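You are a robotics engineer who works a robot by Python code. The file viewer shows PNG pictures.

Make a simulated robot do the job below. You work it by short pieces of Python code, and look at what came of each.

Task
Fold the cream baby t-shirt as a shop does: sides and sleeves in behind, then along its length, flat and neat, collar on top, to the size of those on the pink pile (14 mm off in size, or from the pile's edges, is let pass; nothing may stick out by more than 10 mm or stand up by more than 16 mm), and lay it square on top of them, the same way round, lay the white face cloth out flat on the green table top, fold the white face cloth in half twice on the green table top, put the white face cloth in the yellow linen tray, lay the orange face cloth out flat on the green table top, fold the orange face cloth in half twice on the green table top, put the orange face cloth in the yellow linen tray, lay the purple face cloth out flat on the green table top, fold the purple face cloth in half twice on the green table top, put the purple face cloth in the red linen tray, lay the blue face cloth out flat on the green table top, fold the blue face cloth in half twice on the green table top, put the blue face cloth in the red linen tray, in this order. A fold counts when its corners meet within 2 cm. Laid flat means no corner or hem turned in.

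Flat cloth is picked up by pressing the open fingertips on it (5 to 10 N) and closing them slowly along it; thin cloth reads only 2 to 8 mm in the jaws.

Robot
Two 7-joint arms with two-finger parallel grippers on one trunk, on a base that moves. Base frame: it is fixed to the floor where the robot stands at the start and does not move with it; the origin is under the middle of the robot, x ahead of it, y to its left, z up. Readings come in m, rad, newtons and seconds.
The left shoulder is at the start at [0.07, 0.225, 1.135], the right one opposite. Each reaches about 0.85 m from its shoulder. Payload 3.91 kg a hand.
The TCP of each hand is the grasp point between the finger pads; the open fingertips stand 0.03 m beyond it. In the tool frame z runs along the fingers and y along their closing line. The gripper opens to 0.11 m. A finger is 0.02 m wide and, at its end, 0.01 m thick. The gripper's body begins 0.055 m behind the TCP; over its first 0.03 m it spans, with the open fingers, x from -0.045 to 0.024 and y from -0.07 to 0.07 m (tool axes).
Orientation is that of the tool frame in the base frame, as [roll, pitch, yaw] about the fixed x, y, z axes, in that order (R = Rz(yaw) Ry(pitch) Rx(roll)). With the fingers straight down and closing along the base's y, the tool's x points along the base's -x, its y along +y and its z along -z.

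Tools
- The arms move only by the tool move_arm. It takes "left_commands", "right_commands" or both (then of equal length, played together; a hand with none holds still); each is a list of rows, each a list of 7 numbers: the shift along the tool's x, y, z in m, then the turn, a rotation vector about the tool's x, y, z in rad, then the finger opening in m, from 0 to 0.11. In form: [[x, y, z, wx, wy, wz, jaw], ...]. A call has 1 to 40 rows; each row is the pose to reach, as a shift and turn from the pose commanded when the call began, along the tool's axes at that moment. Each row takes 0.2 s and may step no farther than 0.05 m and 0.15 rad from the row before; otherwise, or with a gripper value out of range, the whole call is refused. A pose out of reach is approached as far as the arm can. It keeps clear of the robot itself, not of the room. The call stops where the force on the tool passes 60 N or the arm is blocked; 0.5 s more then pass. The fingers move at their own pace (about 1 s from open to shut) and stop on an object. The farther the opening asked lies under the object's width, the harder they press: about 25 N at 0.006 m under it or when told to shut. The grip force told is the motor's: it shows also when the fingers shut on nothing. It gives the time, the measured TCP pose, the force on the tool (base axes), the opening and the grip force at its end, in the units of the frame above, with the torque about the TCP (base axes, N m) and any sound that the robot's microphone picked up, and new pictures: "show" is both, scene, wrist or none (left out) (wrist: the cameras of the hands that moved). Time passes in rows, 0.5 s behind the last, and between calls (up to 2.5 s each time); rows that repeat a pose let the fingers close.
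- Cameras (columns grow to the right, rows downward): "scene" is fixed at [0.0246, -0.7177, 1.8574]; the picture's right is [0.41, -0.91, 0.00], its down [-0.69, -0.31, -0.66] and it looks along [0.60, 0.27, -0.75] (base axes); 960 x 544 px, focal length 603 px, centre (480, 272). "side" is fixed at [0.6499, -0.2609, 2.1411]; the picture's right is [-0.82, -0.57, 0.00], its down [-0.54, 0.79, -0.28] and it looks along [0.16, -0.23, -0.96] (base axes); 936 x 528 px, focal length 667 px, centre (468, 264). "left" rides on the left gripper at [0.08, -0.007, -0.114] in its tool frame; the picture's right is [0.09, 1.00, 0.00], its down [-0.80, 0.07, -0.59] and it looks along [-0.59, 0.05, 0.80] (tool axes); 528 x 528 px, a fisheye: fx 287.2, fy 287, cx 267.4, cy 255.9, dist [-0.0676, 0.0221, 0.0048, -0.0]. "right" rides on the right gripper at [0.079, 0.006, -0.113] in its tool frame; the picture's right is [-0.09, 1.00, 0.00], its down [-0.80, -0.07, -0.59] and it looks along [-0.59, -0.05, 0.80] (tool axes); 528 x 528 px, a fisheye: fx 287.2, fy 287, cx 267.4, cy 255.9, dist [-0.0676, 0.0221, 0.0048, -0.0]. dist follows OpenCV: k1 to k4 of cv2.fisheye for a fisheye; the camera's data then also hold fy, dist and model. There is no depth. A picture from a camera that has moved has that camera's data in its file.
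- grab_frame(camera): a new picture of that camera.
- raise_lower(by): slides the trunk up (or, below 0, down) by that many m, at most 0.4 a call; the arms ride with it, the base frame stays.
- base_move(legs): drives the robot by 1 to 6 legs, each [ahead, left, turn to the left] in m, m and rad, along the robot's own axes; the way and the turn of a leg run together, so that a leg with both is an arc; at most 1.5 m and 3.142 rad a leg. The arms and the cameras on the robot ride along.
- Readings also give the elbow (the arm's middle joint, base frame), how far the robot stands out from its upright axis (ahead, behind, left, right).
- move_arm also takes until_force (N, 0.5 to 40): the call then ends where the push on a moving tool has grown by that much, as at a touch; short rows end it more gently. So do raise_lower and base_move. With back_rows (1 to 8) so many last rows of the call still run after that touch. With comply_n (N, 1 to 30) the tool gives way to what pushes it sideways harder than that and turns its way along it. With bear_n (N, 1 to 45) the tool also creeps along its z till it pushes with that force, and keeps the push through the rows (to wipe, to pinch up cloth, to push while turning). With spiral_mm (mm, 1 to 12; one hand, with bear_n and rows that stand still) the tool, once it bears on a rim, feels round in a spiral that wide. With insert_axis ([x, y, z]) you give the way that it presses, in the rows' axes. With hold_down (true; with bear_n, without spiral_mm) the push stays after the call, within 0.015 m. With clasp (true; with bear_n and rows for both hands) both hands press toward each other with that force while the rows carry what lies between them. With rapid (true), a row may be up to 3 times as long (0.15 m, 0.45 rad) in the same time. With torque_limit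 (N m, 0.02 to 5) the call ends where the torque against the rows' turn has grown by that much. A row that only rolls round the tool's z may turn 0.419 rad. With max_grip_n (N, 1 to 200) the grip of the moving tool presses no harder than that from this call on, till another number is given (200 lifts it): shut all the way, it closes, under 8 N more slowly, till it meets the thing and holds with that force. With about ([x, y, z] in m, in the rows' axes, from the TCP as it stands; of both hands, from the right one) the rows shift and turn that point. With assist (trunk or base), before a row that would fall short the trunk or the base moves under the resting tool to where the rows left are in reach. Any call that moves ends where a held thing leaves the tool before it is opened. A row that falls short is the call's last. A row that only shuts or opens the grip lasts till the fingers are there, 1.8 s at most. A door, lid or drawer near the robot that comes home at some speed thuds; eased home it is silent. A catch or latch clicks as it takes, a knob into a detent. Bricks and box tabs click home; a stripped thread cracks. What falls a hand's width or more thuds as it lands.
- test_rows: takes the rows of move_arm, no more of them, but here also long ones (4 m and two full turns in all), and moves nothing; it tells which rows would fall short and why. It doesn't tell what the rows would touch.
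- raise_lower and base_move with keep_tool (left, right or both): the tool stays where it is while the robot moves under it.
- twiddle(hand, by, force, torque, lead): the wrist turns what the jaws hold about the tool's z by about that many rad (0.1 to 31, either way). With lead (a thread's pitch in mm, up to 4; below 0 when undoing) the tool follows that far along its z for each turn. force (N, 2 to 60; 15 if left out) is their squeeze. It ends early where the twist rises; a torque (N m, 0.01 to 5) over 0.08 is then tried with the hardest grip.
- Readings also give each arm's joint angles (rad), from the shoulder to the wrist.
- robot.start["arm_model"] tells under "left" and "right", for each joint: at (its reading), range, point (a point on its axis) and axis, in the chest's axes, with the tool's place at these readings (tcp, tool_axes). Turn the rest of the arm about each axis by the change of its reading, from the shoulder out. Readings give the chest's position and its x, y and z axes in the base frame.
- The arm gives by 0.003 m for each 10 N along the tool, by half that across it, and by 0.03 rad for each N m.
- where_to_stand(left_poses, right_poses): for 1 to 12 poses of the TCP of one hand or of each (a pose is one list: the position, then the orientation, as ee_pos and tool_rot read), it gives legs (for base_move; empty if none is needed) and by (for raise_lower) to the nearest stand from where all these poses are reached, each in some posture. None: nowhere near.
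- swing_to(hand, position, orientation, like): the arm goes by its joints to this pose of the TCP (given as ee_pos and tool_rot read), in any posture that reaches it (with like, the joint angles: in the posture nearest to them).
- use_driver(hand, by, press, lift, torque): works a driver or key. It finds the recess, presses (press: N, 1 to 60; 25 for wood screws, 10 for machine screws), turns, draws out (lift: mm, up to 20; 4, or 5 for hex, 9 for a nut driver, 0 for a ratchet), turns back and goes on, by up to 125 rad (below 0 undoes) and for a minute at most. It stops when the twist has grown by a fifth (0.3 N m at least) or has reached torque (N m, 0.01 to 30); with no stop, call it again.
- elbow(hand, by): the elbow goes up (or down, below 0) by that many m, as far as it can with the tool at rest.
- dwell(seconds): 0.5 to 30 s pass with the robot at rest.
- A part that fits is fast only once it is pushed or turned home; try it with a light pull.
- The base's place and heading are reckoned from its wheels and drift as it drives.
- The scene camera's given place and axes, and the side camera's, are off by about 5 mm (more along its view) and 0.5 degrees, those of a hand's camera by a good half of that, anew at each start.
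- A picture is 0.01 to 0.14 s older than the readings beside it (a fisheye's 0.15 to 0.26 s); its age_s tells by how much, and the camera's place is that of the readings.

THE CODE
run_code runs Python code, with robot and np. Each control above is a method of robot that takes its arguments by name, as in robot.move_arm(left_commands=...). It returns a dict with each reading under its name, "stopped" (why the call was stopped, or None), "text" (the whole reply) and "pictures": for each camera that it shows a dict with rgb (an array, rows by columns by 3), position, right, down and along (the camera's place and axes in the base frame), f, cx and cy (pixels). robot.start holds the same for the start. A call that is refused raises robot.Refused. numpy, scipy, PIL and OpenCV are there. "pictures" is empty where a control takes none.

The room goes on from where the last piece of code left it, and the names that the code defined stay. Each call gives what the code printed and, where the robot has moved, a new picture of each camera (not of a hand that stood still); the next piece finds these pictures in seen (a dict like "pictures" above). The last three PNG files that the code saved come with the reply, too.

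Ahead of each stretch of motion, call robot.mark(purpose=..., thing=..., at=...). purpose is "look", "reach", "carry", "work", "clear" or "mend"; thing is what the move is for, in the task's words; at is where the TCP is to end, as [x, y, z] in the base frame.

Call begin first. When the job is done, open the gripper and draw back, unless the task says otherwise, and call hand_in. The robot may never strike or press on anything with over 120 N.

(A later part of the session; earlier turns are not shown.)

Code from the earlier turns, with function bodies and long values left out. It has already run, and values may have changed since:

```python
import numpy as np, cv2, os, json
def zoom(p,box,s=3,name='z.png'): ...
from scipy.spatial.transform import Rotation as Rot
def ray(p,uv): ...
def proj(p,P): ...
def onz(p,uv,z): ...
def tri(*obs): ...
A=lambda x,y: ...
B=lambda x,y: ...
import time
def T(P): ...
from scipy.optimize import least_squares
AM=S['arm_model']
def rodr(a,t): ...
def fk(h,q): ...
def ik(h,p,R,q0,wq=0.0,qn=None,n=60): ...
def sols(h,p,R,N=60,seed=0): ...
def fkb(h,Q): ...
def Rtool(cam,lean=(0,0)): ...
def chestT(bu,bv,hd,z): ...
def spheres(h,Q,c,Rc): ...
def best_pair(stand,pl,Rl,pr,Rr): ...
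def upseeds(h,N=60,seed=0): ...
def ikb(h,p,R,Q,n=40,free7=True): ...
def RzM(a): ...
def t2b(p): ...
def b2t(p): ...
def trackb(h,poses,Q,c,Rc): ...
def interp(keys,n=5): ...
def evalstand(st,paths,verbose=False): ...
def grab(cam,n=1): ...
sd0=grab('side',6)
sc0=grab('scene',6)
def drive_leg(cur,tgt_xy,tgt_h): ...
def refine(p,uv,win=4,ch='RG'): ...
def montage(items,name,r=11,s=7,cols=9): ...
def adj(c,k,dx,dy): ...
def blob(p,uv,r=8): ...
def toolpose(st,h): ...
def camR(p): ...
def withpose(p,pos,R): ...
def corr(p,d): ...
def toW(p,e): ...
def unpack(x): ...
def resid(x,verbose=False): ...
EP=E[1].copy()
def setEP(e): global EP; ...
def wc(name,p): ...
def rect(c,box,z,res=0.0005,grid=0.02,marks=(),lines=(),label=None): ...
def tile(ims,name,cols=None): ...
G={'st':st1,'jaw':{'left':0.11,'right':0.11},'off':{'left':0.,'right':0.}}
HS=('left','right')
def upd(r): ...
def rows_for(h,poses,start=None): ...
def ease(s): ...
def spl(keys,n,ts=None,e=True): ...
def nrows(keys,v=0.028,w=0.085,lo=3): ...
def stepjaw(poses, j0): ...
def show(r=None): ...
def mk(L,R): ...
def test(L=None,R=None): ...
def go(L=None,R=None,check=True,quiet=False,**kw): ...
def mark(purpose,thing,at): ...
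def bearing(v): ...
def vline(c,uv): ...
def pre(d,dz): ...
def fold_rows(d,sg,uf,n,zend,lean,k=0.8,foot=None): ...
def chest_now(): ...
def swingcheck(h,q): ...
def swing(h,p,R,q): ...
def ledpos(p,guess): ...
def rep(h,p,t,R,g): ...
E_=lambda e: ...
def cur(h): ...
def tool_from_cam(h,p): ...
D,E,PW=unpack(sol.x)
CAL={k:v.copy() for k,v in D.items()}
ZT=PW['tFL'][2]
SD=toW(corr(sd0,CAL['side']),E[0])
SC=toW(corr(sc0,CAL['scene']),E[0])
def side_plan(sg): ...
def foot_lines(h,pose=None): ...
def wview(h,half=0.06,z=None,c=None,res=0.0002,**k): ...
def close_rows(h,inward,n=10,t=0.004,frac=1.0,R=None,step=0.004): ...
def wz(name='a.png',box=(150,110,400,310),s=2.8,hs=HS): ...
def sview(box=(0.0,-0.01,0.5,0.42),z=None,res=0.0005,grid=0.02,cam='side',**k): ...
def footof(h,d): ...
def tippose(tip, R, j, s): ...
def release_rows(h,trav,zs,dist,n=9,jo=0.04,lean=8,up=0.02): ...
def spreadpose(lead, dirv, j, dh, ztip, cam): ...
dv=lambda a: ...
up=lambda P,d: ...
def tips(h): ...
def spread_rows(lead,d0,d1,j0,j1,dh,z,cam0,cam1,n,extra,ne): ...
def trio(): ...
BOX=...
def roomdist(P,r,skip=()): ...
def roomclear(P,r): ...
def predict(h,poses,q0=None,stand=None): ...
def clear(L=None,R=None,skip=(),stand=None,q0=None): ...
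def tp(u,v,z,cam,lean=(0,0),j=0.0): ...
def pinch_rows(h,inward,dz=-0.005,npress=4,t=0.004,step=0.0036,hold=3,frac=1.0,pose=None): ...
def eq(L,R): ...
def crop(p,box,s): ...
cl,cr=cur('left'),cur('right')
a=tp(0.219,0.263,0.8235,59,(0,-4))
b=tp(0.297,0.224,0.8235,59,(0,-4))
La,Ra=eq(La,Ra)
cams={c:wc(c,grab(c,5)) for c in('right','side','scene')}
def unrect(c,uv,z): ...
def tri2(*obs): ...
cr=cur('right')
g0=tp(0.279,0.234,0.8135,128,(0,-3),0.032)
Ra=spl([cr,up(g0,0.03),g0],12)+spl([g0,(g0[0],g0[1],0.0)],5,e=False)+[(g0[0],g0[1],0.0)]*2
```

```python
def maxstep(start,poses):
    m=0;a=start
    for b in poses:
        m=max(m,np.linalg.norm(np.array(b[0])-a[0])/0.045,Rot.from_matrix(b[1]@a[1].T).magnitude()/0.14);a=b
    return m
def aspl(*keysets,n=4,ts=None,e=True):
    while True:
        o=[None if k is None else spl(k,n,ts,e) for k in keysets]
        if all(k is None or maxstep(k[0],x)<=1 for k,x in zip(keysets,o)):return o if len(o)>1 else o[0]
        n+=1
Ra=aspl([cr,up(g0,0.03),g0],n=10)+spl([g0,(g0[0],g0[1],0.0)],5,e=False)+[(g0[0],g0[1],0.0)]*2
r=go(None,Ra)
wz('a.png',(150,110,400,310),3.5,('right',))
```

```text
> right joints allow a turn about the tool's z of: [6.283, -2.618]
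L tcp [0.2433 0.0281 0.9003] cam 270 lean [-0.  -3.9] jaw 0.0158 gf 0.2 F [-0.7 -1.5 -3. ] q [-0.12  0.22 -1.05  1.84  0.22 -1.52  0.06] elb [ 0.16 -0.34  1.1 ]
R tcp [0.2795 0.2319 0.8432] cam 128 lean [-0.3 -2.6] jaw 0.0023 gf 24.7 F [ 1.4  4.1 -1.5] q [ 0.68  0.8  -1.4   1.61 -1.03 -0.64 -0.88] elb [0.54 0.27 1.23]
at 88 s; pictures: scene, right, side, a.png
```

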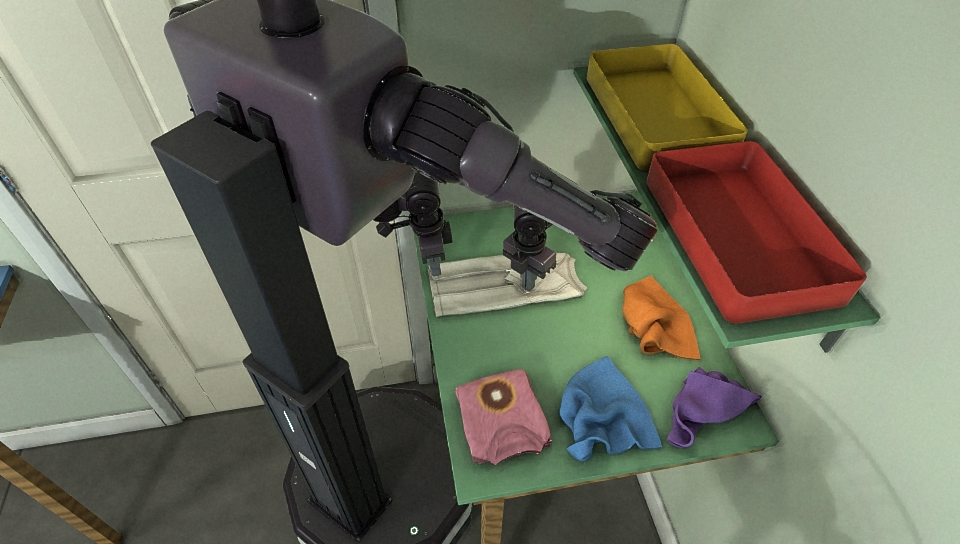

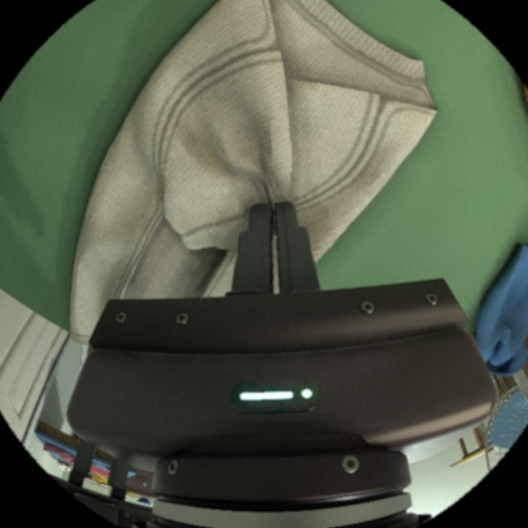

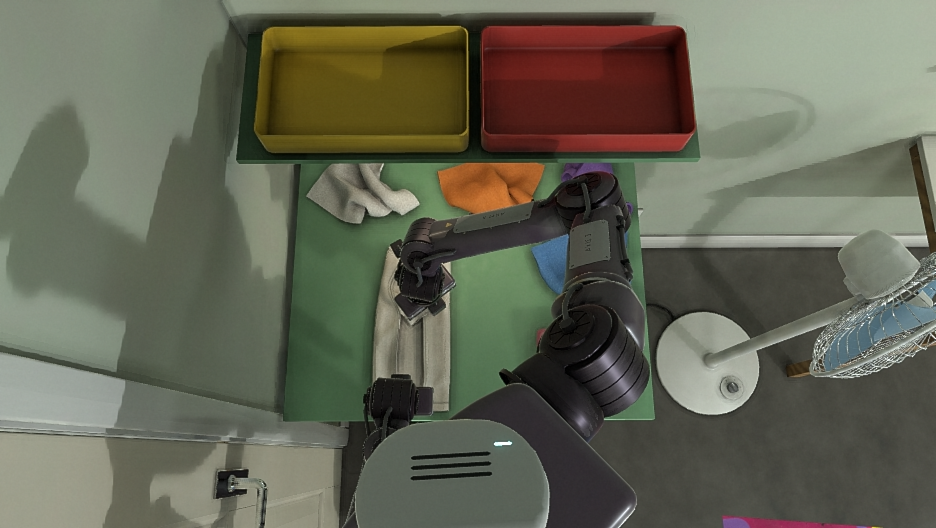

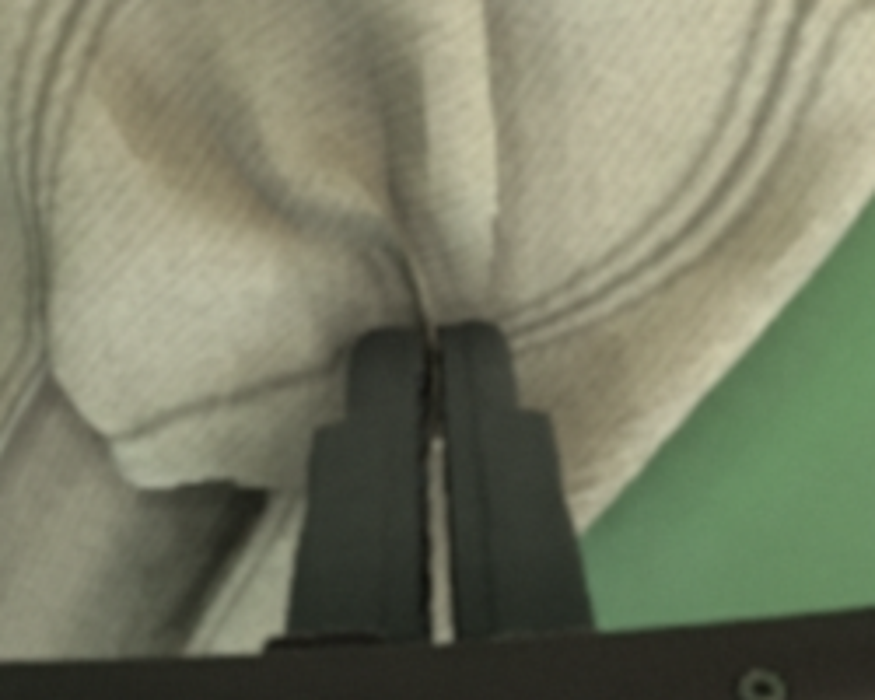

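```python
cr=cur('right')
e=tp(0.293,0.272,0.8165,142,(0,-4))
Ra=aspl([cr,tp(0.281,0.248,0.831,133,(0,-4)),tp(0.290,0.269,0.826,140,(0,-4)),e],n=8)
Ra+=spl([e,tp(0.293,0.272,0.818,142,(0,-4),0.028)],3,e=False)
Ra+=aspl([Ra[-1],tp(0.296,0.265,0.85,140,(0,-5),0.028),tp(0.335,0.215,0.885,120,(0,-5),0.028)],n=6)
clear(None,Ra)
mark('mend','cream baby t-shirt',e[0])
r=go(None,Ra)
cams={c:wc(c,grab(c,4)) for c in('right','side','scene')}
tile([rect(cams[c],(0.16,0.16,0.34,0.38),0.815,0.00037,0.01,label=c) for c in cams],'a.png')
```

```text
right {'shelf': '0.048@10/10', 'trays': '0.042@12/5'} err 0.000 end q [ 0.67  1.04 -1.36  1.99 -1.15 -0.71 -0.55] elb [0.6  0.28 1.27]
  arms 0.076
  > right joints allow a turn about the tool's z of: [3.665, -2.618]
L tcp [0.2433 0.0281 0.9003] cam 270 lean [-0.  -3.9] jaw 0.0158 gf 0.0 F [-1.  -0.6 -3.3] q [-0.12  0.22 -1.05  1.84  0.22 -1.52  0.06] elb [ 0.16 -0.34  1.1 ]
R tcp [0.3345 0.2118 0.9145] cam 120 lean [ 0.1 -5.4] jaw 0.0277 gf 0.1 F [-1.9  3.6 -0.9] q [ 0.69  1.04 -1.39  2.   -1.15 -0.72 -0.53] elb [0.6  0.28 1.27]
at 93 s; pictures: scene, right, side, a.png
```

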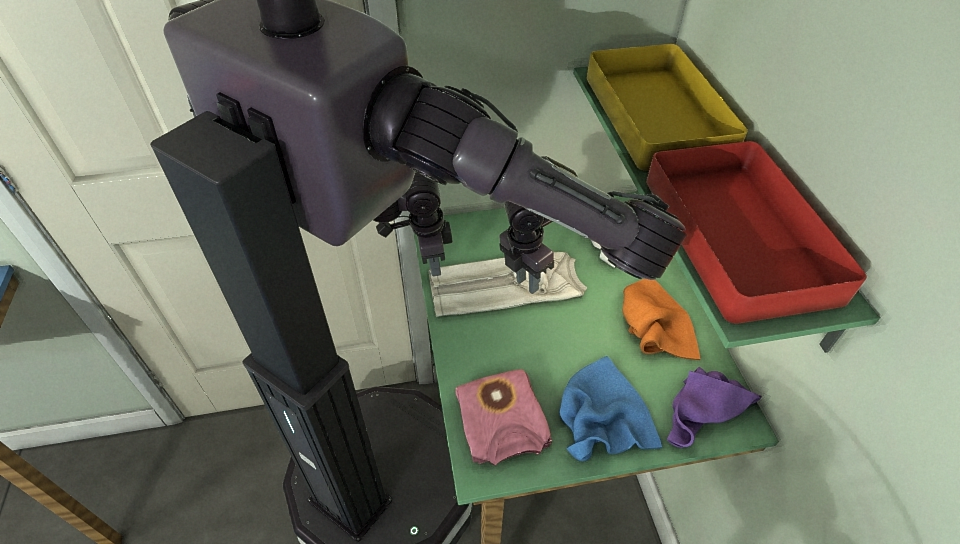

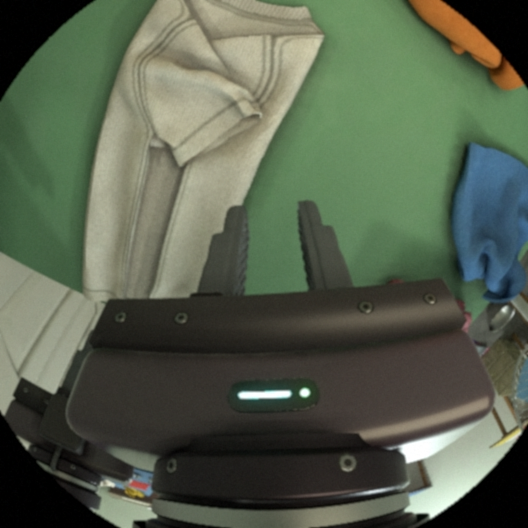

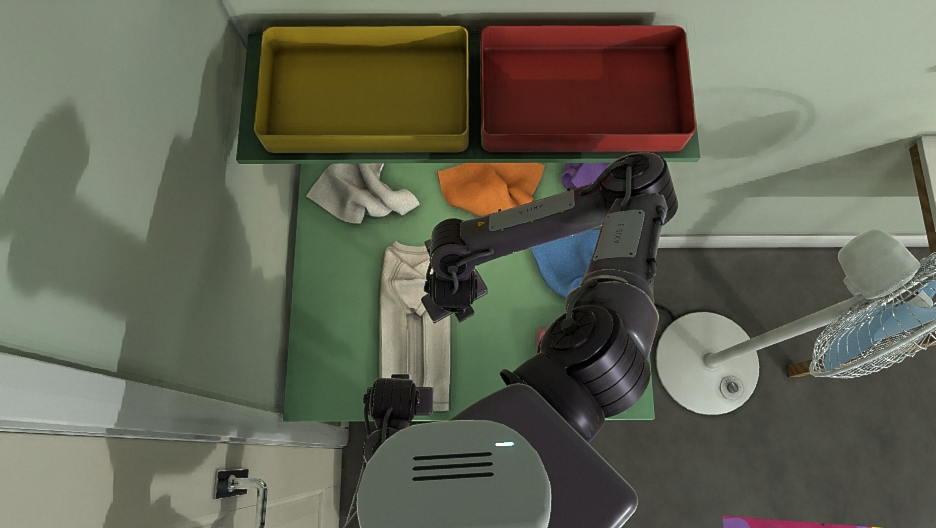

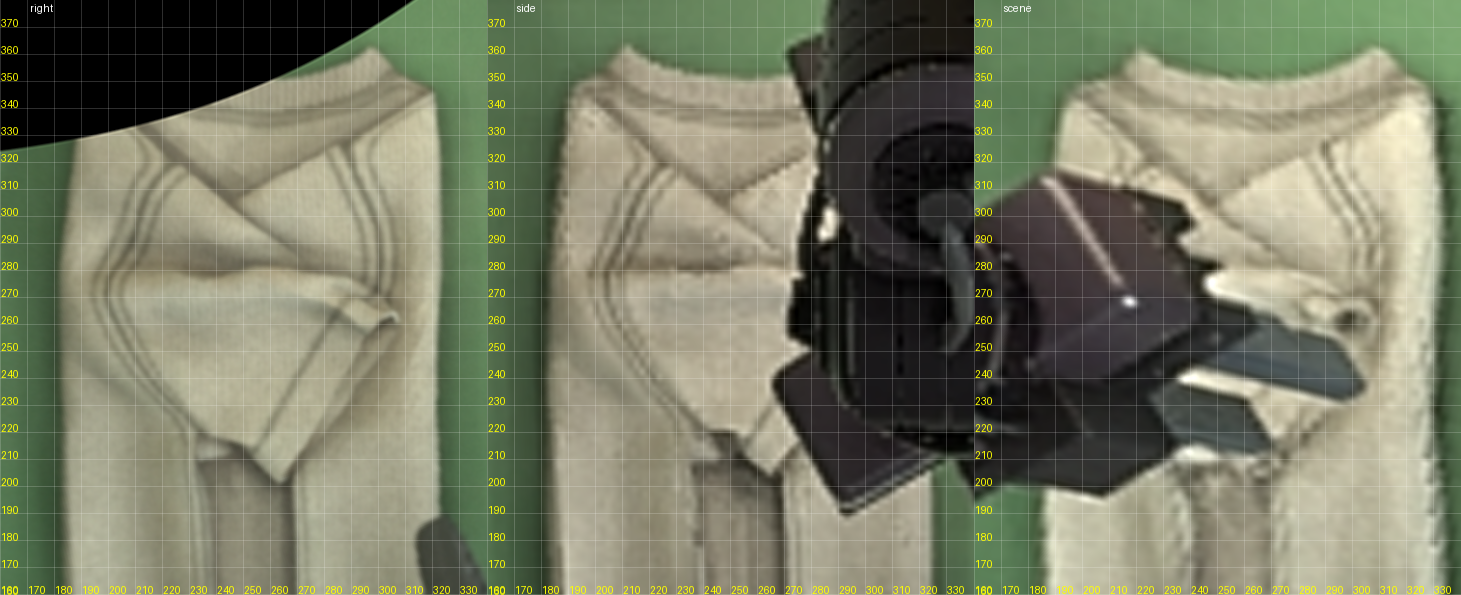

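```python
tile([crop(sd0,(200,455,290,528),7),crop(sc0,(290,115,380,188),7)],'a.png')
for nm,a,b in(('knee',(262,484),(352,162)),('plate',(219,484),(356,150))):print(nm,tri((SD,a),(SC,b)))
print('tip ray on knee u,z',[onz(SC,(303,168),z) for z in(1.0,1.02,1.04)])
def HP(h,u,v,z,pitch,toe=10,j=0.0,yaw=0,s=None):
    # two-hand edge grip: pitch>0 leans the hand's top toward the robot; tip (or pad tip of upper finger, s='up') at u,v,z
    sg=-1 if h=='left' else 1
    R=RzM(np.radians(yaw))@Rot.from_euler('x',np.radians(pitch)).as_matrix()@Rtool(180 if h=='left' else 0,(sg*toe,0))
    if s=='up':return tippose((u,v,z),R,j,1 if h=='left' else -1)
    if s=='low':return tippose((u,v,z),R,j,-1 if h=='left' else 1)
    return (np.array([u,v,z])-R[:,2]*0.03,R,j)
UL,UR=0.195,0.300
def seqB(h):
    u=UL if h=='left' else UR
    K=[HP(h,u,0.03,0.87,45,j=0.085,s='up'),HP(h,u,0.042,0.805,48,j=0.085,s='up'),HP(h,u,-0.002,0.804,58,j=0.085,s='up'),HP(h,u,-0.004,0.803,58),HP(h,u,-0.11,0.82,58),HP(h,u,-0.07,0.90,45),HP(h,u,0.03,0.94,25),HP(h,u,0.13,0.89,5),HP(h,u,0.175,0.826,-10),HP(h,u,0.2,0.87,0),HP(h,u,0.06,0.815,42,j=0.1,s='up'),HP(h,u,-0.002,0.81,58,j=0.08,s='up'),HP(h,u,0.03,0.9,40),HP(h,u,0.11,1.0,20)]
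    return interp([(p,R) for p,R,j in K],3)
def pairpose(h,c,z,yaw,pitch,toe=10,half=0.0525,j=0.0):
    sg=-1 if h=='left' else 1;q=np.array(c)+sg*half*dv(yaw);return HP(h,q[0],q[1],z,pitch,toe,j,yaw)
def seqC(h):
    K=[pairpose(h,(0.25,0.11),1.0,0,20),pairpose(h,(0.45,0.11),1.01,45,12),pairpose(h,(0.66,0.115),1.005,95,5),pairpose(h,(0.6,0.11),0.92,95,0),pairpose(h,(0.527,0.10),0.848,95,-8)]
    return interp([(p,R) for p,R,j in K],4)
t0=time.time();R_=[]
for u in (0.34,0.40,0.46):
  for v in (-0.36,-0.42):
    for hd in (0,15,30):
      for z in (1.28,1.36,1.43):
        r=evalstand((u,v,hd,z),{h:seqB(h) for h in HS})
        if r is not None:R_.append((min(r[0],r[2]),(u,v,hd,z),r))
R_.sort(key=lambda x:-x[0])
for x in R_[:10]:print(x)
R2=[]
for u in (0.46,0.56,0.66,0.76):
  for v in (-0.24,-0.30,-0.36):
    for hd in (0,20,40,60):
        r=evalstand((u,v,hd,1.43),{h:seqC(h)[8:] for h in HS})
        if r is not None:R2.append((min(r[0],r[2],r[4]+0.03),(u,v,hd),r))
R2.sort(key=lambda x:-x[0])
for x in R2[:10]:print(x)
print(time.time()-t0)
```

```text
knee (array([ 0.032 , -0.1127,  1.0194]), [np.float64(0.0032516625113312666), np.float64(0.0032516625113312696)])
plate (array([-0.0458, -0.1085,  0.9925]), [np.float64(0.0015201095549752777), np.float64(0.001520109554975315)])
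tip ray on knee u,z [array([ 0.0087, -0.2252,  1.    ]), array([ 0.0348, -0.221 ,  1.02  ]), array([ 0.0608, -0.2167,  1.04  ])]
(np.float64(0.011), (0.34, -0.42, 0, 1.28), array([ 0.014, -0.328,  0.011, -0.341,  0.053]))
(np.float64(0.0), (0.4, -0.36, 15, 1.36), array([ 0.   , -3.258,  0.018, -0.356,  0.053]))
(np.float64(-0.092), (0.34, -0.36, 0, 1.36), array([ 0.017, -0.178, -0.092, -0.278,  0.039]))
(np.float64(-0.115), (0.46, -0.36, 15, 1.28), array([-0.115, -2.962,  0.02 , -0.79 ,  0.053]))
(np.float64(-0.155), (0.34, -0.36, 0, 1.43), array([ 0.046, -3.448, -0.155, -1.107,  0.051]))
(np.float64(-0.168), (0.4, -0.36, 15, 1.28), array([-0.168, -2.126, -0.039, -0.875,  0.053]))
(np.float64(-0.257), (0.46, -0.36, 15, 1.36), array([-0.257, -2.872,  0.04 , -0.283,  0.048]))
(np.float64(-0.282), (0.34, -0.36, 15, 1.36), array([ 0.026, -3.364, -0.282, -0.389,  0.053]))
(np.float64(-0.299), (0.34, -0.36, 0, 1.28), array([-0.189, -0.479, -0.299, -0.786,  0.047]))
(np.float64(-0.374), (0.46, -0.36, 0, 1.28), array([-0.126, -1.168, -0.374, -0.444,  0.053]))
(np.float64(0.02), (0.46, -0.24, 0), array([0.02 , 0.016, 0.026, 0.012, 0.053]))
(np.float64(0.018), (0.66, -0.24, 60), array([ 0.018,  0.016,  0.036, -0.032,  0.053]))
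(np.float64(0.007), (0.46, -0.3, 0), array([0.007, 0.005, 0.048, 0.02 , 0.053]))
(np.float64(0.007), (0.76, -0.36, 40), array([ 0.025,  0.023,  0.007, -0.028, -0.022]))
(np.float64(0.004), (0.76, -0.24, 40), array([ 0.06 ,  0.053,  0.004, -0.045,  0.003]))
(np.float64(0.003), (0.76, -0.3, 40), array([ 0.065,  0.05 ,  0.003, -0.043, -0.01 ]))
(np.float64(0.002), (0.76, -0.24, 60), array([ 0.053,  0.036,  0.002, -0.046, -0.007]))
(np.float64(0.0), (0.66, -0.24, 20), array([ 0.043,  0.037,  0.   , -0.043, -0.025]))
(np.float64(-0.003), (0.56, -0.3, 20), array([ 0.017,  0.011, -0.003, -0.004,  0.053]))
(np.float64(-0.0050000000000000044), (0.66, -0.3, 20), array([ 0.054,  0.049,  0.001, -0.025, -0.035]))
15.754878520965576
at 93 s; pictures: a.png
```

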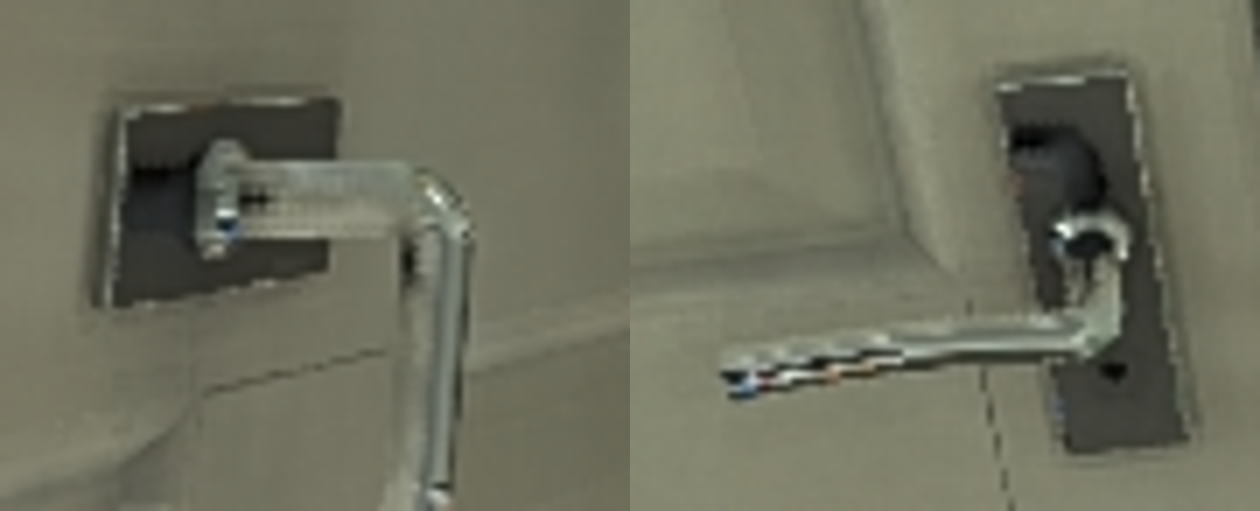

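```python
BOX['handle']=([-0.03,-0.23,1.005],[0.043,-0.10,1.035])
def upseeds(h,N=60,seed=0):
    rng=np.random.default_rng(seed)
    return np.c_[rng.uniform(-0.8,1.3,N),rng.uniform(-0.3,1.0,N),rng.uniform(-2.0,0.5,N),rng.uniform(0.4,2,N),rng.uniform(-1.2,1.0,N),rng.uniform(-1.8,0.5,N),rng.uniform(-2,2,N)]
def diag(st,paths,every=3):
    c,Rc=chestT(*st)
    for h,path in paths.items():
        print(h)
        for k in range(0,len(path),every):
            p,R=path[k][:2];Q=ikb(h,Rc.T@(p-c),Rc.T@R,upseeds(h,80),30);m=AM[h]
            if not len(Q):print(k,'none');continue
            P,r=spheres(h,Q,c,Rc);cl=roomclear(P[:,:16],r[:16]);mar=np.minimum(Q-m['lo'],m['hi']-Q).min(1);i=np.minimum(cl*4,mar).argmax()
            print(k,len(Q),np.round(Q[i],2),'mar %.2f room %.3f hand %.3f'%(mar[i],cl[i],roomclear(P[i:i+1,16:],r[16:])[0]),np.round(P[i,5],2),'q2 range',np.round([Q[:,1].min(),Q[:,1].max()],2))
diag((0.36,-0.38,0,1.34),{h:seqB(h) for h in HS})
```

```text
left
0 76 [-0.72 -0.08  0.01  2.04 -0.21 -0.54 -1.54] mar 0.32 room 0.054 hand 0.058 [ 0.16 -0.5   1.1 ] q2 range [-0.4   1.05]
3 77 [-0.61 -0.04 -0.    1.76 -0.17 -0.32 -1.56] mar 0.36 room 0.068 hand 0.082 [ 0.14 -0.47  1.08] q2 range [-0.4   0.88]
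6 72 [-0.72 -0.05  0.01  1.69 -0.19  0.03 -1.62] mar 0.35 room 0.087 hand 0.082 [ 0.15 -0.49  1.1 ] q2 range [-0.4   0.79]
9 71 [-0.72 -0.02 -0.02  1.81 -0.16 -0.08 -1.58] mar 0.38 room 0.068 hand 0.082 [ 0.14 -0.5   1.1 ] q2 range [-0.4   0.87]
12 61 [-1.02  0.21 -0.2   1.95  0.1   0.11 -1.46] mar 0.13 room 0.035 hand 0.082 [ 0.07 -0.55  1.17] q2 range [-0.4  0.9]
15 71 [-1.03  0.14 -0.1   2.33 -0.05 -0.5  -1.44] mar 0.12 room 0.056 hand 0.019 [ 0.09 -0.56  1.17] q2 range [-0.4   1.17]
18 74 [-0.34 -0.22 -0.18  2.22  0.8  -1.42 -2.39] mar 0.19 room 0.094 hand 0.064 [ 0.2  -0.39  1.06] q2 range [-0.29  1.13]
21 55 [ 0.18 -0.12 -0.04  1.61  0.39 -1.71 -1.91] mar 0.28 room 0.070 hand 0.082 [ 0.17 -0.24  1.05] q2 range [-0.31  0.72]
24 76 [ 0.54 -0.11  0.16  0.94 -0.19 -1.65 -1.43] mar 0.29 room 0.073 hand 0.082 [ 0.16 -0.14  1.09] q2 range [-0.24  0.2 ]
27 75 [ 0.5  -0.12  0.2   1.13 -0.5  -1.63 -1.2 ] mar 0.28 room 0.072 hand 0.082 [ 0.16 -0.15  1.09] q2 range [-0.27  0.42]
30 79 [-0.56 -0.09  0.04  1.81 -0.21 -0.52 -1.56] mar 0.31 room 0.062 hand 0.082 [ 0.16 -0.46  1.08] q2 range [-0.4   0.94]
33 72 [-0.73 -0.05  0.01  1.72 -0.19  0.01 -1.62] mar 0.35 room 0.083 hand 0.082 [ 0.15 -0.5   1.1 ] q2 range [-0.4   0.81]
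36 79 [-0.61 -0.11  0.03  2.18 -0.26 -0.88 -1.49] mar 0.29 room 0.057 hand 0.036 [ 0.17 -0.47  1.08] q2 range [-0.4   1.18]
39 58 [ 0.02 -0.14 -0.04  2.06  0.15 -1.75 -1.72] mar 0.26 room 0.085 hand 0.082 [ 0.18 -0.29  1.04] q2 range [-0.39  2.41]
right
0 79 [ 0.58  0.33 -1.89  1.69  0.87 -1.12 -0.55] mar 0.59 room 0.247 hand 0.241 [ 0.66 -0.16  1.1 ] q2 range [-0.4   0.33]
3 79 [ 0.46  0.25 -1.84  1.4   0.82 -0.9  -0.49] mar 0.65 room 0.260 hand 0.264 [ 0.64 -0.19  1.07] q2 range [-0.4   0.25]
6 61 [-0.11  0.13 -1.29  1.29  0.95 -0.27 -1.1 ] mar 0.52 room 0.271 hand 0.267 [ 0.6  -0.34  1.04] q2 range [-0.4   0.17]
9 65 [-0.13  0.15 -1.21  1.44  0.92 -0.32 -1.22] mar 0.55 room 0.260 hand 0.253 [ 0.61 -0.34  1.04] q2 range [-0.4   0.22]
12 52 [-0.5   0.12 -1.11  1.59  0.92 -0.05 -1.45] mar 0.53 room 0.262 hand 0.246 [ 0.6  -0.45  1.07] q2 range [-0.4   0.22]
15 75 [ 1.02  0.22 -2.1   2.01 -0.34 -1.54  0.87] mar 0.46 room 0.248 hand 0.231 [ 0.63 -0.07  1.18] q2 range [-0.4   0.25]
18 77 [ 0.22  0.15 -0.77  1.89 -0.93 -1.47  0.14] mar 0.54 room 0.266 hand 0.235 [ 0.61 -0.23  1.05] q2 range [-0.4   0.28]
21 75 [ 1.44  0.06 -1.97  1.21 -0.95  0.01  1.17] mar 0.46 room 0.222 hand 0.228 [ 0.58 -0.02  1.3 ] q2 range [-0.4   0.11]
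24 61 [ 0.96 -0.32 -0.12  0.17 -0.46 -1.24 -0.79] mar 0.08 room 0.153 hand 0.159 [ 0.49 -0.07  1.19] q2 range [-0.4  -0.32]
27 72 [ 0.96 -0.22 -0.5   0.4  -1.02 -1.04 -0.13] mar 0.18 room 0.141 hand 0.148 [ 0.51 -0.06  1.19] q2 range [-0.4  -0.22]
30 79 [ 0.49  0.31 -1.73  1.5   0.57 -0.97 -0.37] mar 0.71 room 0.254 hand 0.260 [ 0.66 -0.18  1.08] q2 range [-0.4   0.31]
33 62 [-0.16  0.12 -1.21  1.34  0.91 -0.23 -1.17] mar 0.52 room 0.268 hand 0.264 [ 0.6  -0.35  1.04] q2 range [-0.4   0.18]
36 79 [ 0.35  0.34 -1.44  1.85  0.78 -1.18 -0.92] mar 0.66 room 0.249 hand 0.236 [ 0.67 -0.21  1.07] q2 range [-0.4   0.44]
39 68 [ 0.32 -0.07 -0.78  1.76  0.57 -1.67 -1.36] mar 0.33 room 0.294 hand 0.237 [ 0.55 -0.21  1.06] q2 range [-0.4   0.25]
at 93 s; pictures: none, as the robot has not moved
```

```python
def seqB(h,toe,pe,back=-0.085):
    u=UL if h=='left' else UR;H=lambda v,z,p,**k:HP(h,u,v,z,p,toe,**k);vf=back+0.148
    K=[H(0.03,0.87,45,j=0.085,s='up'),H(0.042,0.805,48,j=0.085,s='up'),H(-0.002,0.804,58,j=0.085,s='up'),H(-0.004,0.803,58),H(back,0.815,58),H(vf-0.10,0.90,48),H(vf,0.935,32),H(vf+0.10,0.89,pe+10),H(vf+0.145,0.826,pe),H(vf+0.17,0.86,pe+5),H(vf+0.02,0.815,35,j=0.1,s='up'),H(-0.002,0.81,58,j=0.08,s='up'),H(0.03,0.9,45),H(0.11,1.0,35)]
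    return interp([(p,R) for p,R,j in K],3)
t0=time.time();R_=[]
for u in (0.34,0.40):
  for v in (-0.30,-0.36):
    for hd in (0,12,24):
      for z in (1.34,1.43):
        for tl,tr in((10,10),(2,18)):
          for pe in (0,12):
            r=evalstand((u,v,hd,z),{'left':seqB('left',tl,pe),'right':seqB('right',tr,pe)})
            if r is not None:R_.append((min(r[0],r[2]),(u,v,hd,z),(tl,tr,pe),r))
R_.sort(key=lambda x:-x[0])
for x in R_[:16]:print(x)
print(time.time()-t0)
x=R_[0];evalstand(x[1],{'left':seqB('left',x[2][0],x[2][2]),'right':seqB('right',x[2][1],x[2][2])},True)
```

```text
(np.float64(0.07), (0.4, -0.3, 12, 1.43), (2, 18, 12), array([ 0.07 , -0.085,  0.076,  0.034,  0.053]))
(np.float64(0.068), (0.4, -0.36, 12, 1.43), (2, 18, 12), array([ 0.068, -0.073,  0.084,  0.054,  0.053]))
(np.float64(0.06), (0.4, -0.3, 12, 1.43), (2, 18, 0), array([ 0.07 , -0.089,  0.06 ,  0.032,  0.053]))
(np.float64(0.056), (0.4, -0.3, 24, 1.43), (2, 18, 12), array([ 0.056, -0.046,  0.077,  0.017,  0.053]))
(np.float64(0.054), (0.34, -0.36, 0, 1.43), (10, 10, 12), array([ 0.054, -0.141,  0.054,  0.035,  0.053]))
(np.float64(0.05), (0.4, -0.36, 12, 1.43), (10, 10, 12), array([ 0.05 , -0.097,  0.055,  0.021,  0.053]))
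(np.float64(0.045), (0.34, -0.3, 12, 1.43), (2, 18, 12), array([ 0.045, -0.097,  0.101,  0.052,  0.053]))
(np.float64(0.044), (0.34, -0.3, 12, 1.43), (10, 10, 12), array([ 0.044, -0.122,  0.066,  0.014,  0.053]))
(np.float64(0.044), (0.4, -0.3, 12, 1.43), (10, 10, 12), array([ 0.052, -0.106,  0.044,  0.008,  0.053]))
(np.float64(0.042), (0.34, -0.36, 12, 1.43), (10, 10, 12), array([ 0.042, -0.114,  0.077,  0.028,  0.053]))
(np.float64(0.038), (0.34, -0.3, 12, 1.43), (10, 10, 0), array([ 0.038, -0.126,  0.056,  0.013,  0.053]))
(np.float64(0.038), (0.4, -0.36, 12, 1.34), (2, 18, 12), array([ 0.067, -0.094,  0.038,  0.013,  0.053]))
(np.float64(0.037), (0.4, -0.3, 12, 1.43), (10, 10, 0), array([ 0.05 , -0.111,  0.037,  0.008,  0.053]))
(np.float64(0.036), (0.34, -0.3, 12, 1.43), (2, 18, 0), array([ 0.036, -0.097,  0.088,  0.037,  0.053]))
(np.float64(0.036), (0.34, -0.36, 12, 1.43), (2, 18, 12), array([ 0.036, -0.092,  0.113,  0.059,  0.053]))
(np.float64(0.036), (0.4, -0.3, 24, 1.43), (10, 10, 12), array([ 0.05 , -0.076,  0.036,  0.005,  0.053]))
27.216580390930176
[-0.66  0.25 -0.33  1.76  0.12 -0.28 -1.48] [ 0.13 -0.46  1.19] [-0.19  0.22 -1.23  1.45  0.87 -0.42 -0.97] [ 0.66 -0.23  1.14]
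[-0.53  0.19 -0.35  1.39  0.12  0.05 -1.47] [ 0.14 -0.42  1.16] [-0.15  0.05 -1.23  0.99  0.88 -0.14 -0.8 ] [ 0.61 -0.22  1.13]
[-0.59  0.2  -0.35  1.41  0.15  0.21 -1.47] [ 0.14 -0.44  1.17] [-0.17  0.02 -1.28  0.94  1.01 -0.05 -0.82] [ 0.6  -0.24  1.13]
[-0.8   0.26 -0.34  1.56  0.19  0.28 -1.47] [ 0.14 -0.49  1.21] [-0.3   0.02 -1.36  1.01  1.15 -0.01 -0.89] [ 0.61 -0.27  1.14]
[-0.77  0.28 -0.31  2.05  0.13 -0.5  -1.5 ] [ 0.13 -0.48  1.21] [-0.22  0.29 -1.25  1.75  0.98 -0.59 -1.15] [ 0.68 -0.23  1.14]
[-0.19  0.07 -0.28  1.75 -0.03 -1.1  -1.47] [ 0.16 -0.32  1.13] [-0.1   0.15 -0.67  1.69  0.13 -0.99 -0.86] [ 0.64 -0.19  1.13]
[ 0.26 -0.07 -0.24  1.05 -0.05 -1.12 -1.48] [ 0.17 -0.18  1.15] [ 0.19 -0.1  -0.29  1.09 -0.25 -0.96 -0.86] [ 0.55 -0.12  1.14]
[-0.01  0.01 -0.28  1.37 -0.03 -0.96 -1.48] [ 0.16 -0.26  1.13] [ 0.01  0.03 -0.53  1.34 -0.01 -0.83 -0.87] [ 0.6  -0.17  1.13]
[-0.55  0.18 -0.33  1.44  0.11  0.01 -1.48] [ 0.15 -0.43  1.17] [-0.26  0.03 -1.04  1.09  0.78 -0.07 -0.97] [ 0.61 -0.25  1.14]
[-0.66  0.24 -0.31  1.95  0.11 -0.47 -1.5 ] [ 0.14 -0.46  1.19] [-0.3   0.21 -1.05  1.7   0.81 -0.48 -1.21] [ 0.67 -0.26  1.14]
at 93 s; pictures: none, as the robot has not moved
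```

```python
def drive(u,v,hd):
    leg=drive_leg(G['st']['robot x, y, heading'],t2b([u,v,0])[:2],EP[2]+np.radians(90+hd))
    r=robot.base_move(legs=[leg]);upd(r);show(r);print('stand',stand_now());return r
def stand_now():
    s=G['st'];x,y,hd=s['robot x, y, heading'];p=b2t([x,y,0]);return np.round([p[0],p[1],(np.degrees(hd-EP[2])-90+180)%360-180,s['chest position'][2]],4)
TOE={'left':4,'right':16};UU={'left':0.197,'right':0.299}
def HB(h,v,z,p,du=0,**k):return HP(h,UU[h]+du,v,z,p,TOE[h],**k)
mark('reach','cream baby t-shirt',HB('right',0.04,0.81,48,j=0.085,s='up')[0])
r=robot.raise_lower(by=0.03);upd(r)
r=drive(0.39,-0.335,12)
hl,hr=[HB(h,0.035,0.85,45,j=0.085,s='up') for h in HS]
La,Ra=aspl([cur('left'),(np.array([0.25,-0.05,0.90]),Rtool(205,(0,-25)),0.06),hl],[cur('right'),(np.array([0.42,-0.02,0.91]),Rtool(35,(8,-25)),0.06),hr],n=10)
print(len(La),test(La,Ra));res=clear(La,Ra)
q0={h:res[h][0][-1] for h in HS}
sq={h:[(p,R,0) for p,R in seqB(h,TOE[h],10)] for h in HS}
res=clear(sq['left'],sq['right'],q0=q0)
for k in range(0,40,3):print(np.round(res['left'][0][k],2),np.round(res['right'][0][k],2))
```

```text
L tcp [ 0.3783 -0.0863  0.9297] cam 237 lean [-2.2 -3.2] jaw 0.0158 gf 0.0 F [ 0.5  0.  -2.7] q [-0.12  0.22 -1.05  1.84  0.24 -1.52  0.05] elb [ 0.11 -0.35  1.13]
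R tcp [0.5545 0.0182 0.9442] cam 87 lean [-2.7 -4.4] jaw 0.0277 gf 0.1 F [1.6 2.7 1.3] q [ 0.7   1.04 -1.4   2.   -1.15 -0.71 -0.53] elb [ 0.81 -0.06  1.3 ]
stand [ 0.3849 -0.3369 11.4486  1.429 ]
16 every row is in reach
  left {'wall': '-0.088@11/5', 'handle': '0.013@15/10'} err 0.000 end q [ 0.24  0.74 -1.58  1.6   0.61 -0.53 -0.59] elb [-0.04 -0.29  1.2 ]
  right {} err 0.000 end q [ 0.53  0.25 -2.12  1.36  0.87 -0.98 -0.11] elb [ 0.62 -0.07  1.17]
  arms 0.050
  left {'wall': '-0.128@38/5', 'handle': '0.005@3/9'} err 0.000 end q [ 0.55  0.85 -1.12  2.   -0.59 -0.92  0.08] elb [-0.08 -0.24  1.25]
  right {} err 0.023 end q [ 0.18  0.45 -1.03  1.95  0.28 -1.18 -0.6 ] elb [ 0.69 -0.14  1.16]
  arms 0.053
[ 0.24  0.79 -1.59  1.69  0.63 -0.56 -0.62] [ 0.57  0.27 -2.15  1.44  0.93 -1.03 -0.17]
[ 0.22  0.61 -1.59  1.33  0.65 -0.39 -0.54] [ 0.45  0.15 -2.13  1.07  0.83 -0.87 -0.  ]
[ 0.1   0.52 -1.65  1.14  0.94 -0.19 -0.56] [ 0.29 -0.03 -2.31  0.73  1.08 -0.9  -0.04]
[ 0.15  0.61 -1.65  1.33  0.92 -0.27 -0.63] [ 0.41  0.05 -2.31  0.97  1.17 -0.96 -0.17]
[ 0.03  0.68 -1.72  1.42  1.09 -0.23 -0.7 ] [ 0.27 -0.04 -2.4   0.93  1.43 -1.02 -0.36]
[ 0.2   0.92 -1.66  1.93  0.85 -0.57 -0.8 ] [ 0.55  0.19 -2.25  1.57  1.47 -1.12 -0.64]
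[ 0.43  0.88 -1.24  1.96 -0.3  -0.89 -0.12] [ 0.35  0.54 -1.35  1.86  0.22 -1.1  -0.23]
[ 0.61  0.49 -1.05  1.37 -0.81 -0.76 -0.01] [ 0.28  0.27 -0.75  1.44 -0.48 -0.96 -0.16]
[ 0.79  0.14 -1.07  0.63 -0.83 -0.57 -0.22] [ 0.49  0.08 -0.63  0.87 -0.62 -0.79 -0.25]
[ 0.8   0.2  -1.06  0.78 -0.82 -0.61 -0.18] [ 0.49  0.12 -0.65  0.99 -0.6  -0.83 -0.24]
[ 0.36  0.67 -1.51  1.47  0.21 -0.6  -0.37] [ 0.18  0.31 -1.38  1.3   0.48 -0.68 -0.41]
[ 0.15  0.54 -1.73  1.18  0.97 -0.24 -0.54] [ 0.05  0.02 -1.71  0.78  1.12 -0.39 -0.49]
[ 0.39  0.88 -1.62  1.88  0.54 -0.7  -0.58] [ 0.22  0.4  -1.58  1.66  0.97 -0.84 -0.77]
[ 0.55  0.85 -1.12  2.   -0.59 -0.92  0.08] [ 0.18  0.45 -1.03  1.95  0.28 -1.18 -0.6 ]
at 96 s; pictures: scene, right, left, side
```

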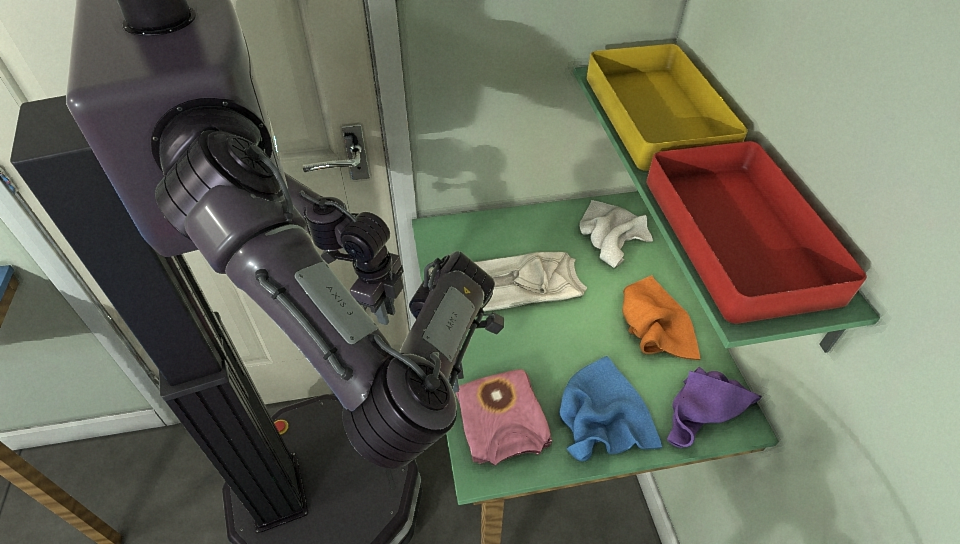

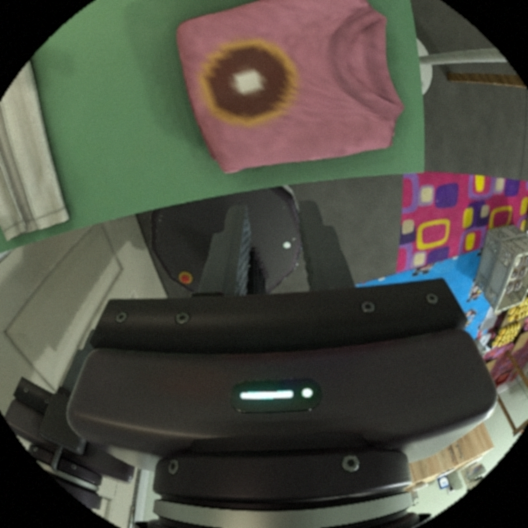

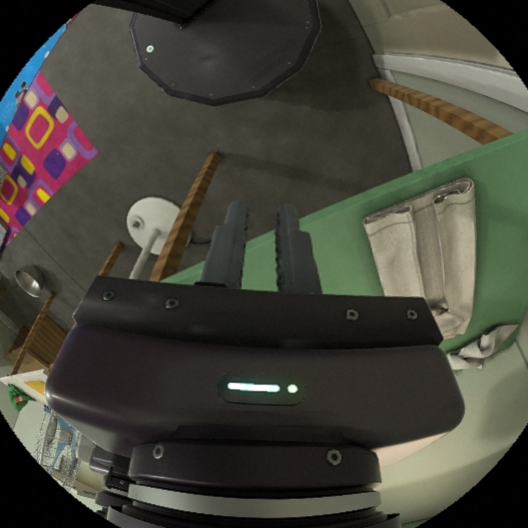

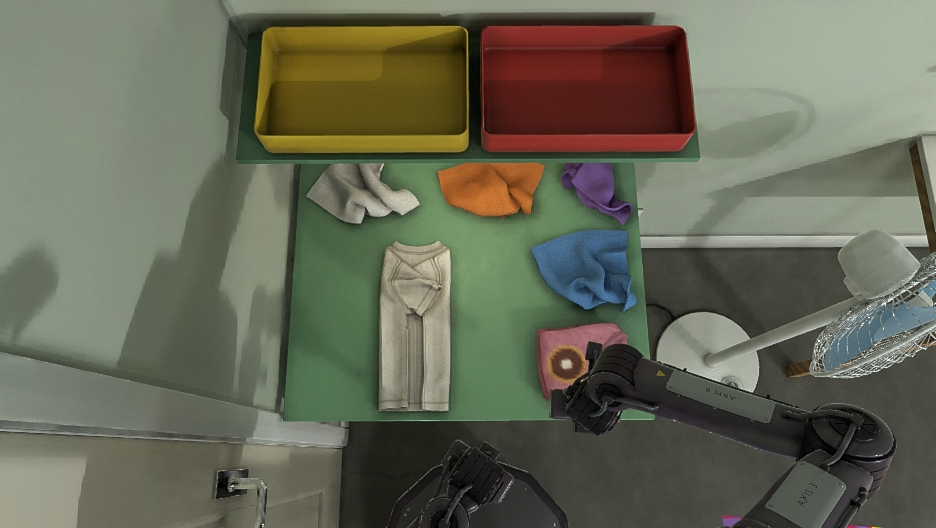

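```python
pr_,pl_,ps_,pc_=[grab(c,4) for c in('right','left','side','scene')]
def register(obs,edges=(),apply=True,sig=(0.01,0.01,0.02)):
    # obs: (hand, picture, pixel, table point); edges: (hand, picture, pixel) on the table's front top edge
    e0=EP.copy();b0=np.r_[G['st']['robot x, y, heading'][:2],0]
    def mkE(d):
        th=e0[2]+d[2];t=b0[:2]+RzM(d[2])[:2,:2]@(e0[:2]-b0[:2])+d[:2];return np.r_[t,th]
    def f(d):
        e=mkE(d);r=[]
        for h,p,uv,P in obs:r+=list((onz(toW(corr(p,CAL[h]),e),uv,P[2])-P)[:2]/0.001)
        for h,p,uv in edges:r.append(onz(toW(corr(p,CAL[h]),e),uv,ZT)[1]/0.001)
        return np.r_[r,d/np.array(sig)]
    s=least_squares(f,np.zeros(3),x_scale=0.01,loss='soft_l1');print('shift',np.round(s.x,4),'before',np.round(f(np.zeros(3))[:-3],1),'after',np.round(s.fun[:-3],1))
    if apply:setEP(mkE(s.x))
sdc=wc('side',ps_)
tile([rect(sdc,(0.15,-0.01,0.35,0.38),0.806,0.0004,0.02),rect(wc('left',pl_),(0.15,-0.01,0.35,0.38),0.806,0.0004,0.02),rect(wc('scene',pc_),(0.15,-0.01,0.35,0.38),0.806,0.0004,0.02)],'a.png')
rect(wc('right',pr_),(0.25,-0.02,0.75,0.22),0.80,0.0004,0.02).save('b.png')
rect(wc('right',pr_),(0.46,0.0,0.72,0.22),0.828,0.0004,0.02).save('c.png')
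dotpx=blob(pr_,(247,82),16);print(onz(wc('right',pr_),dotpx,PW['dot'][2]),PW['dot'])
```

```text
[0.5523 0.1051 0.8336] [0.5513 0.1039 0.8336]
at 96 s; pictures: a.png, b.png, c.png
```

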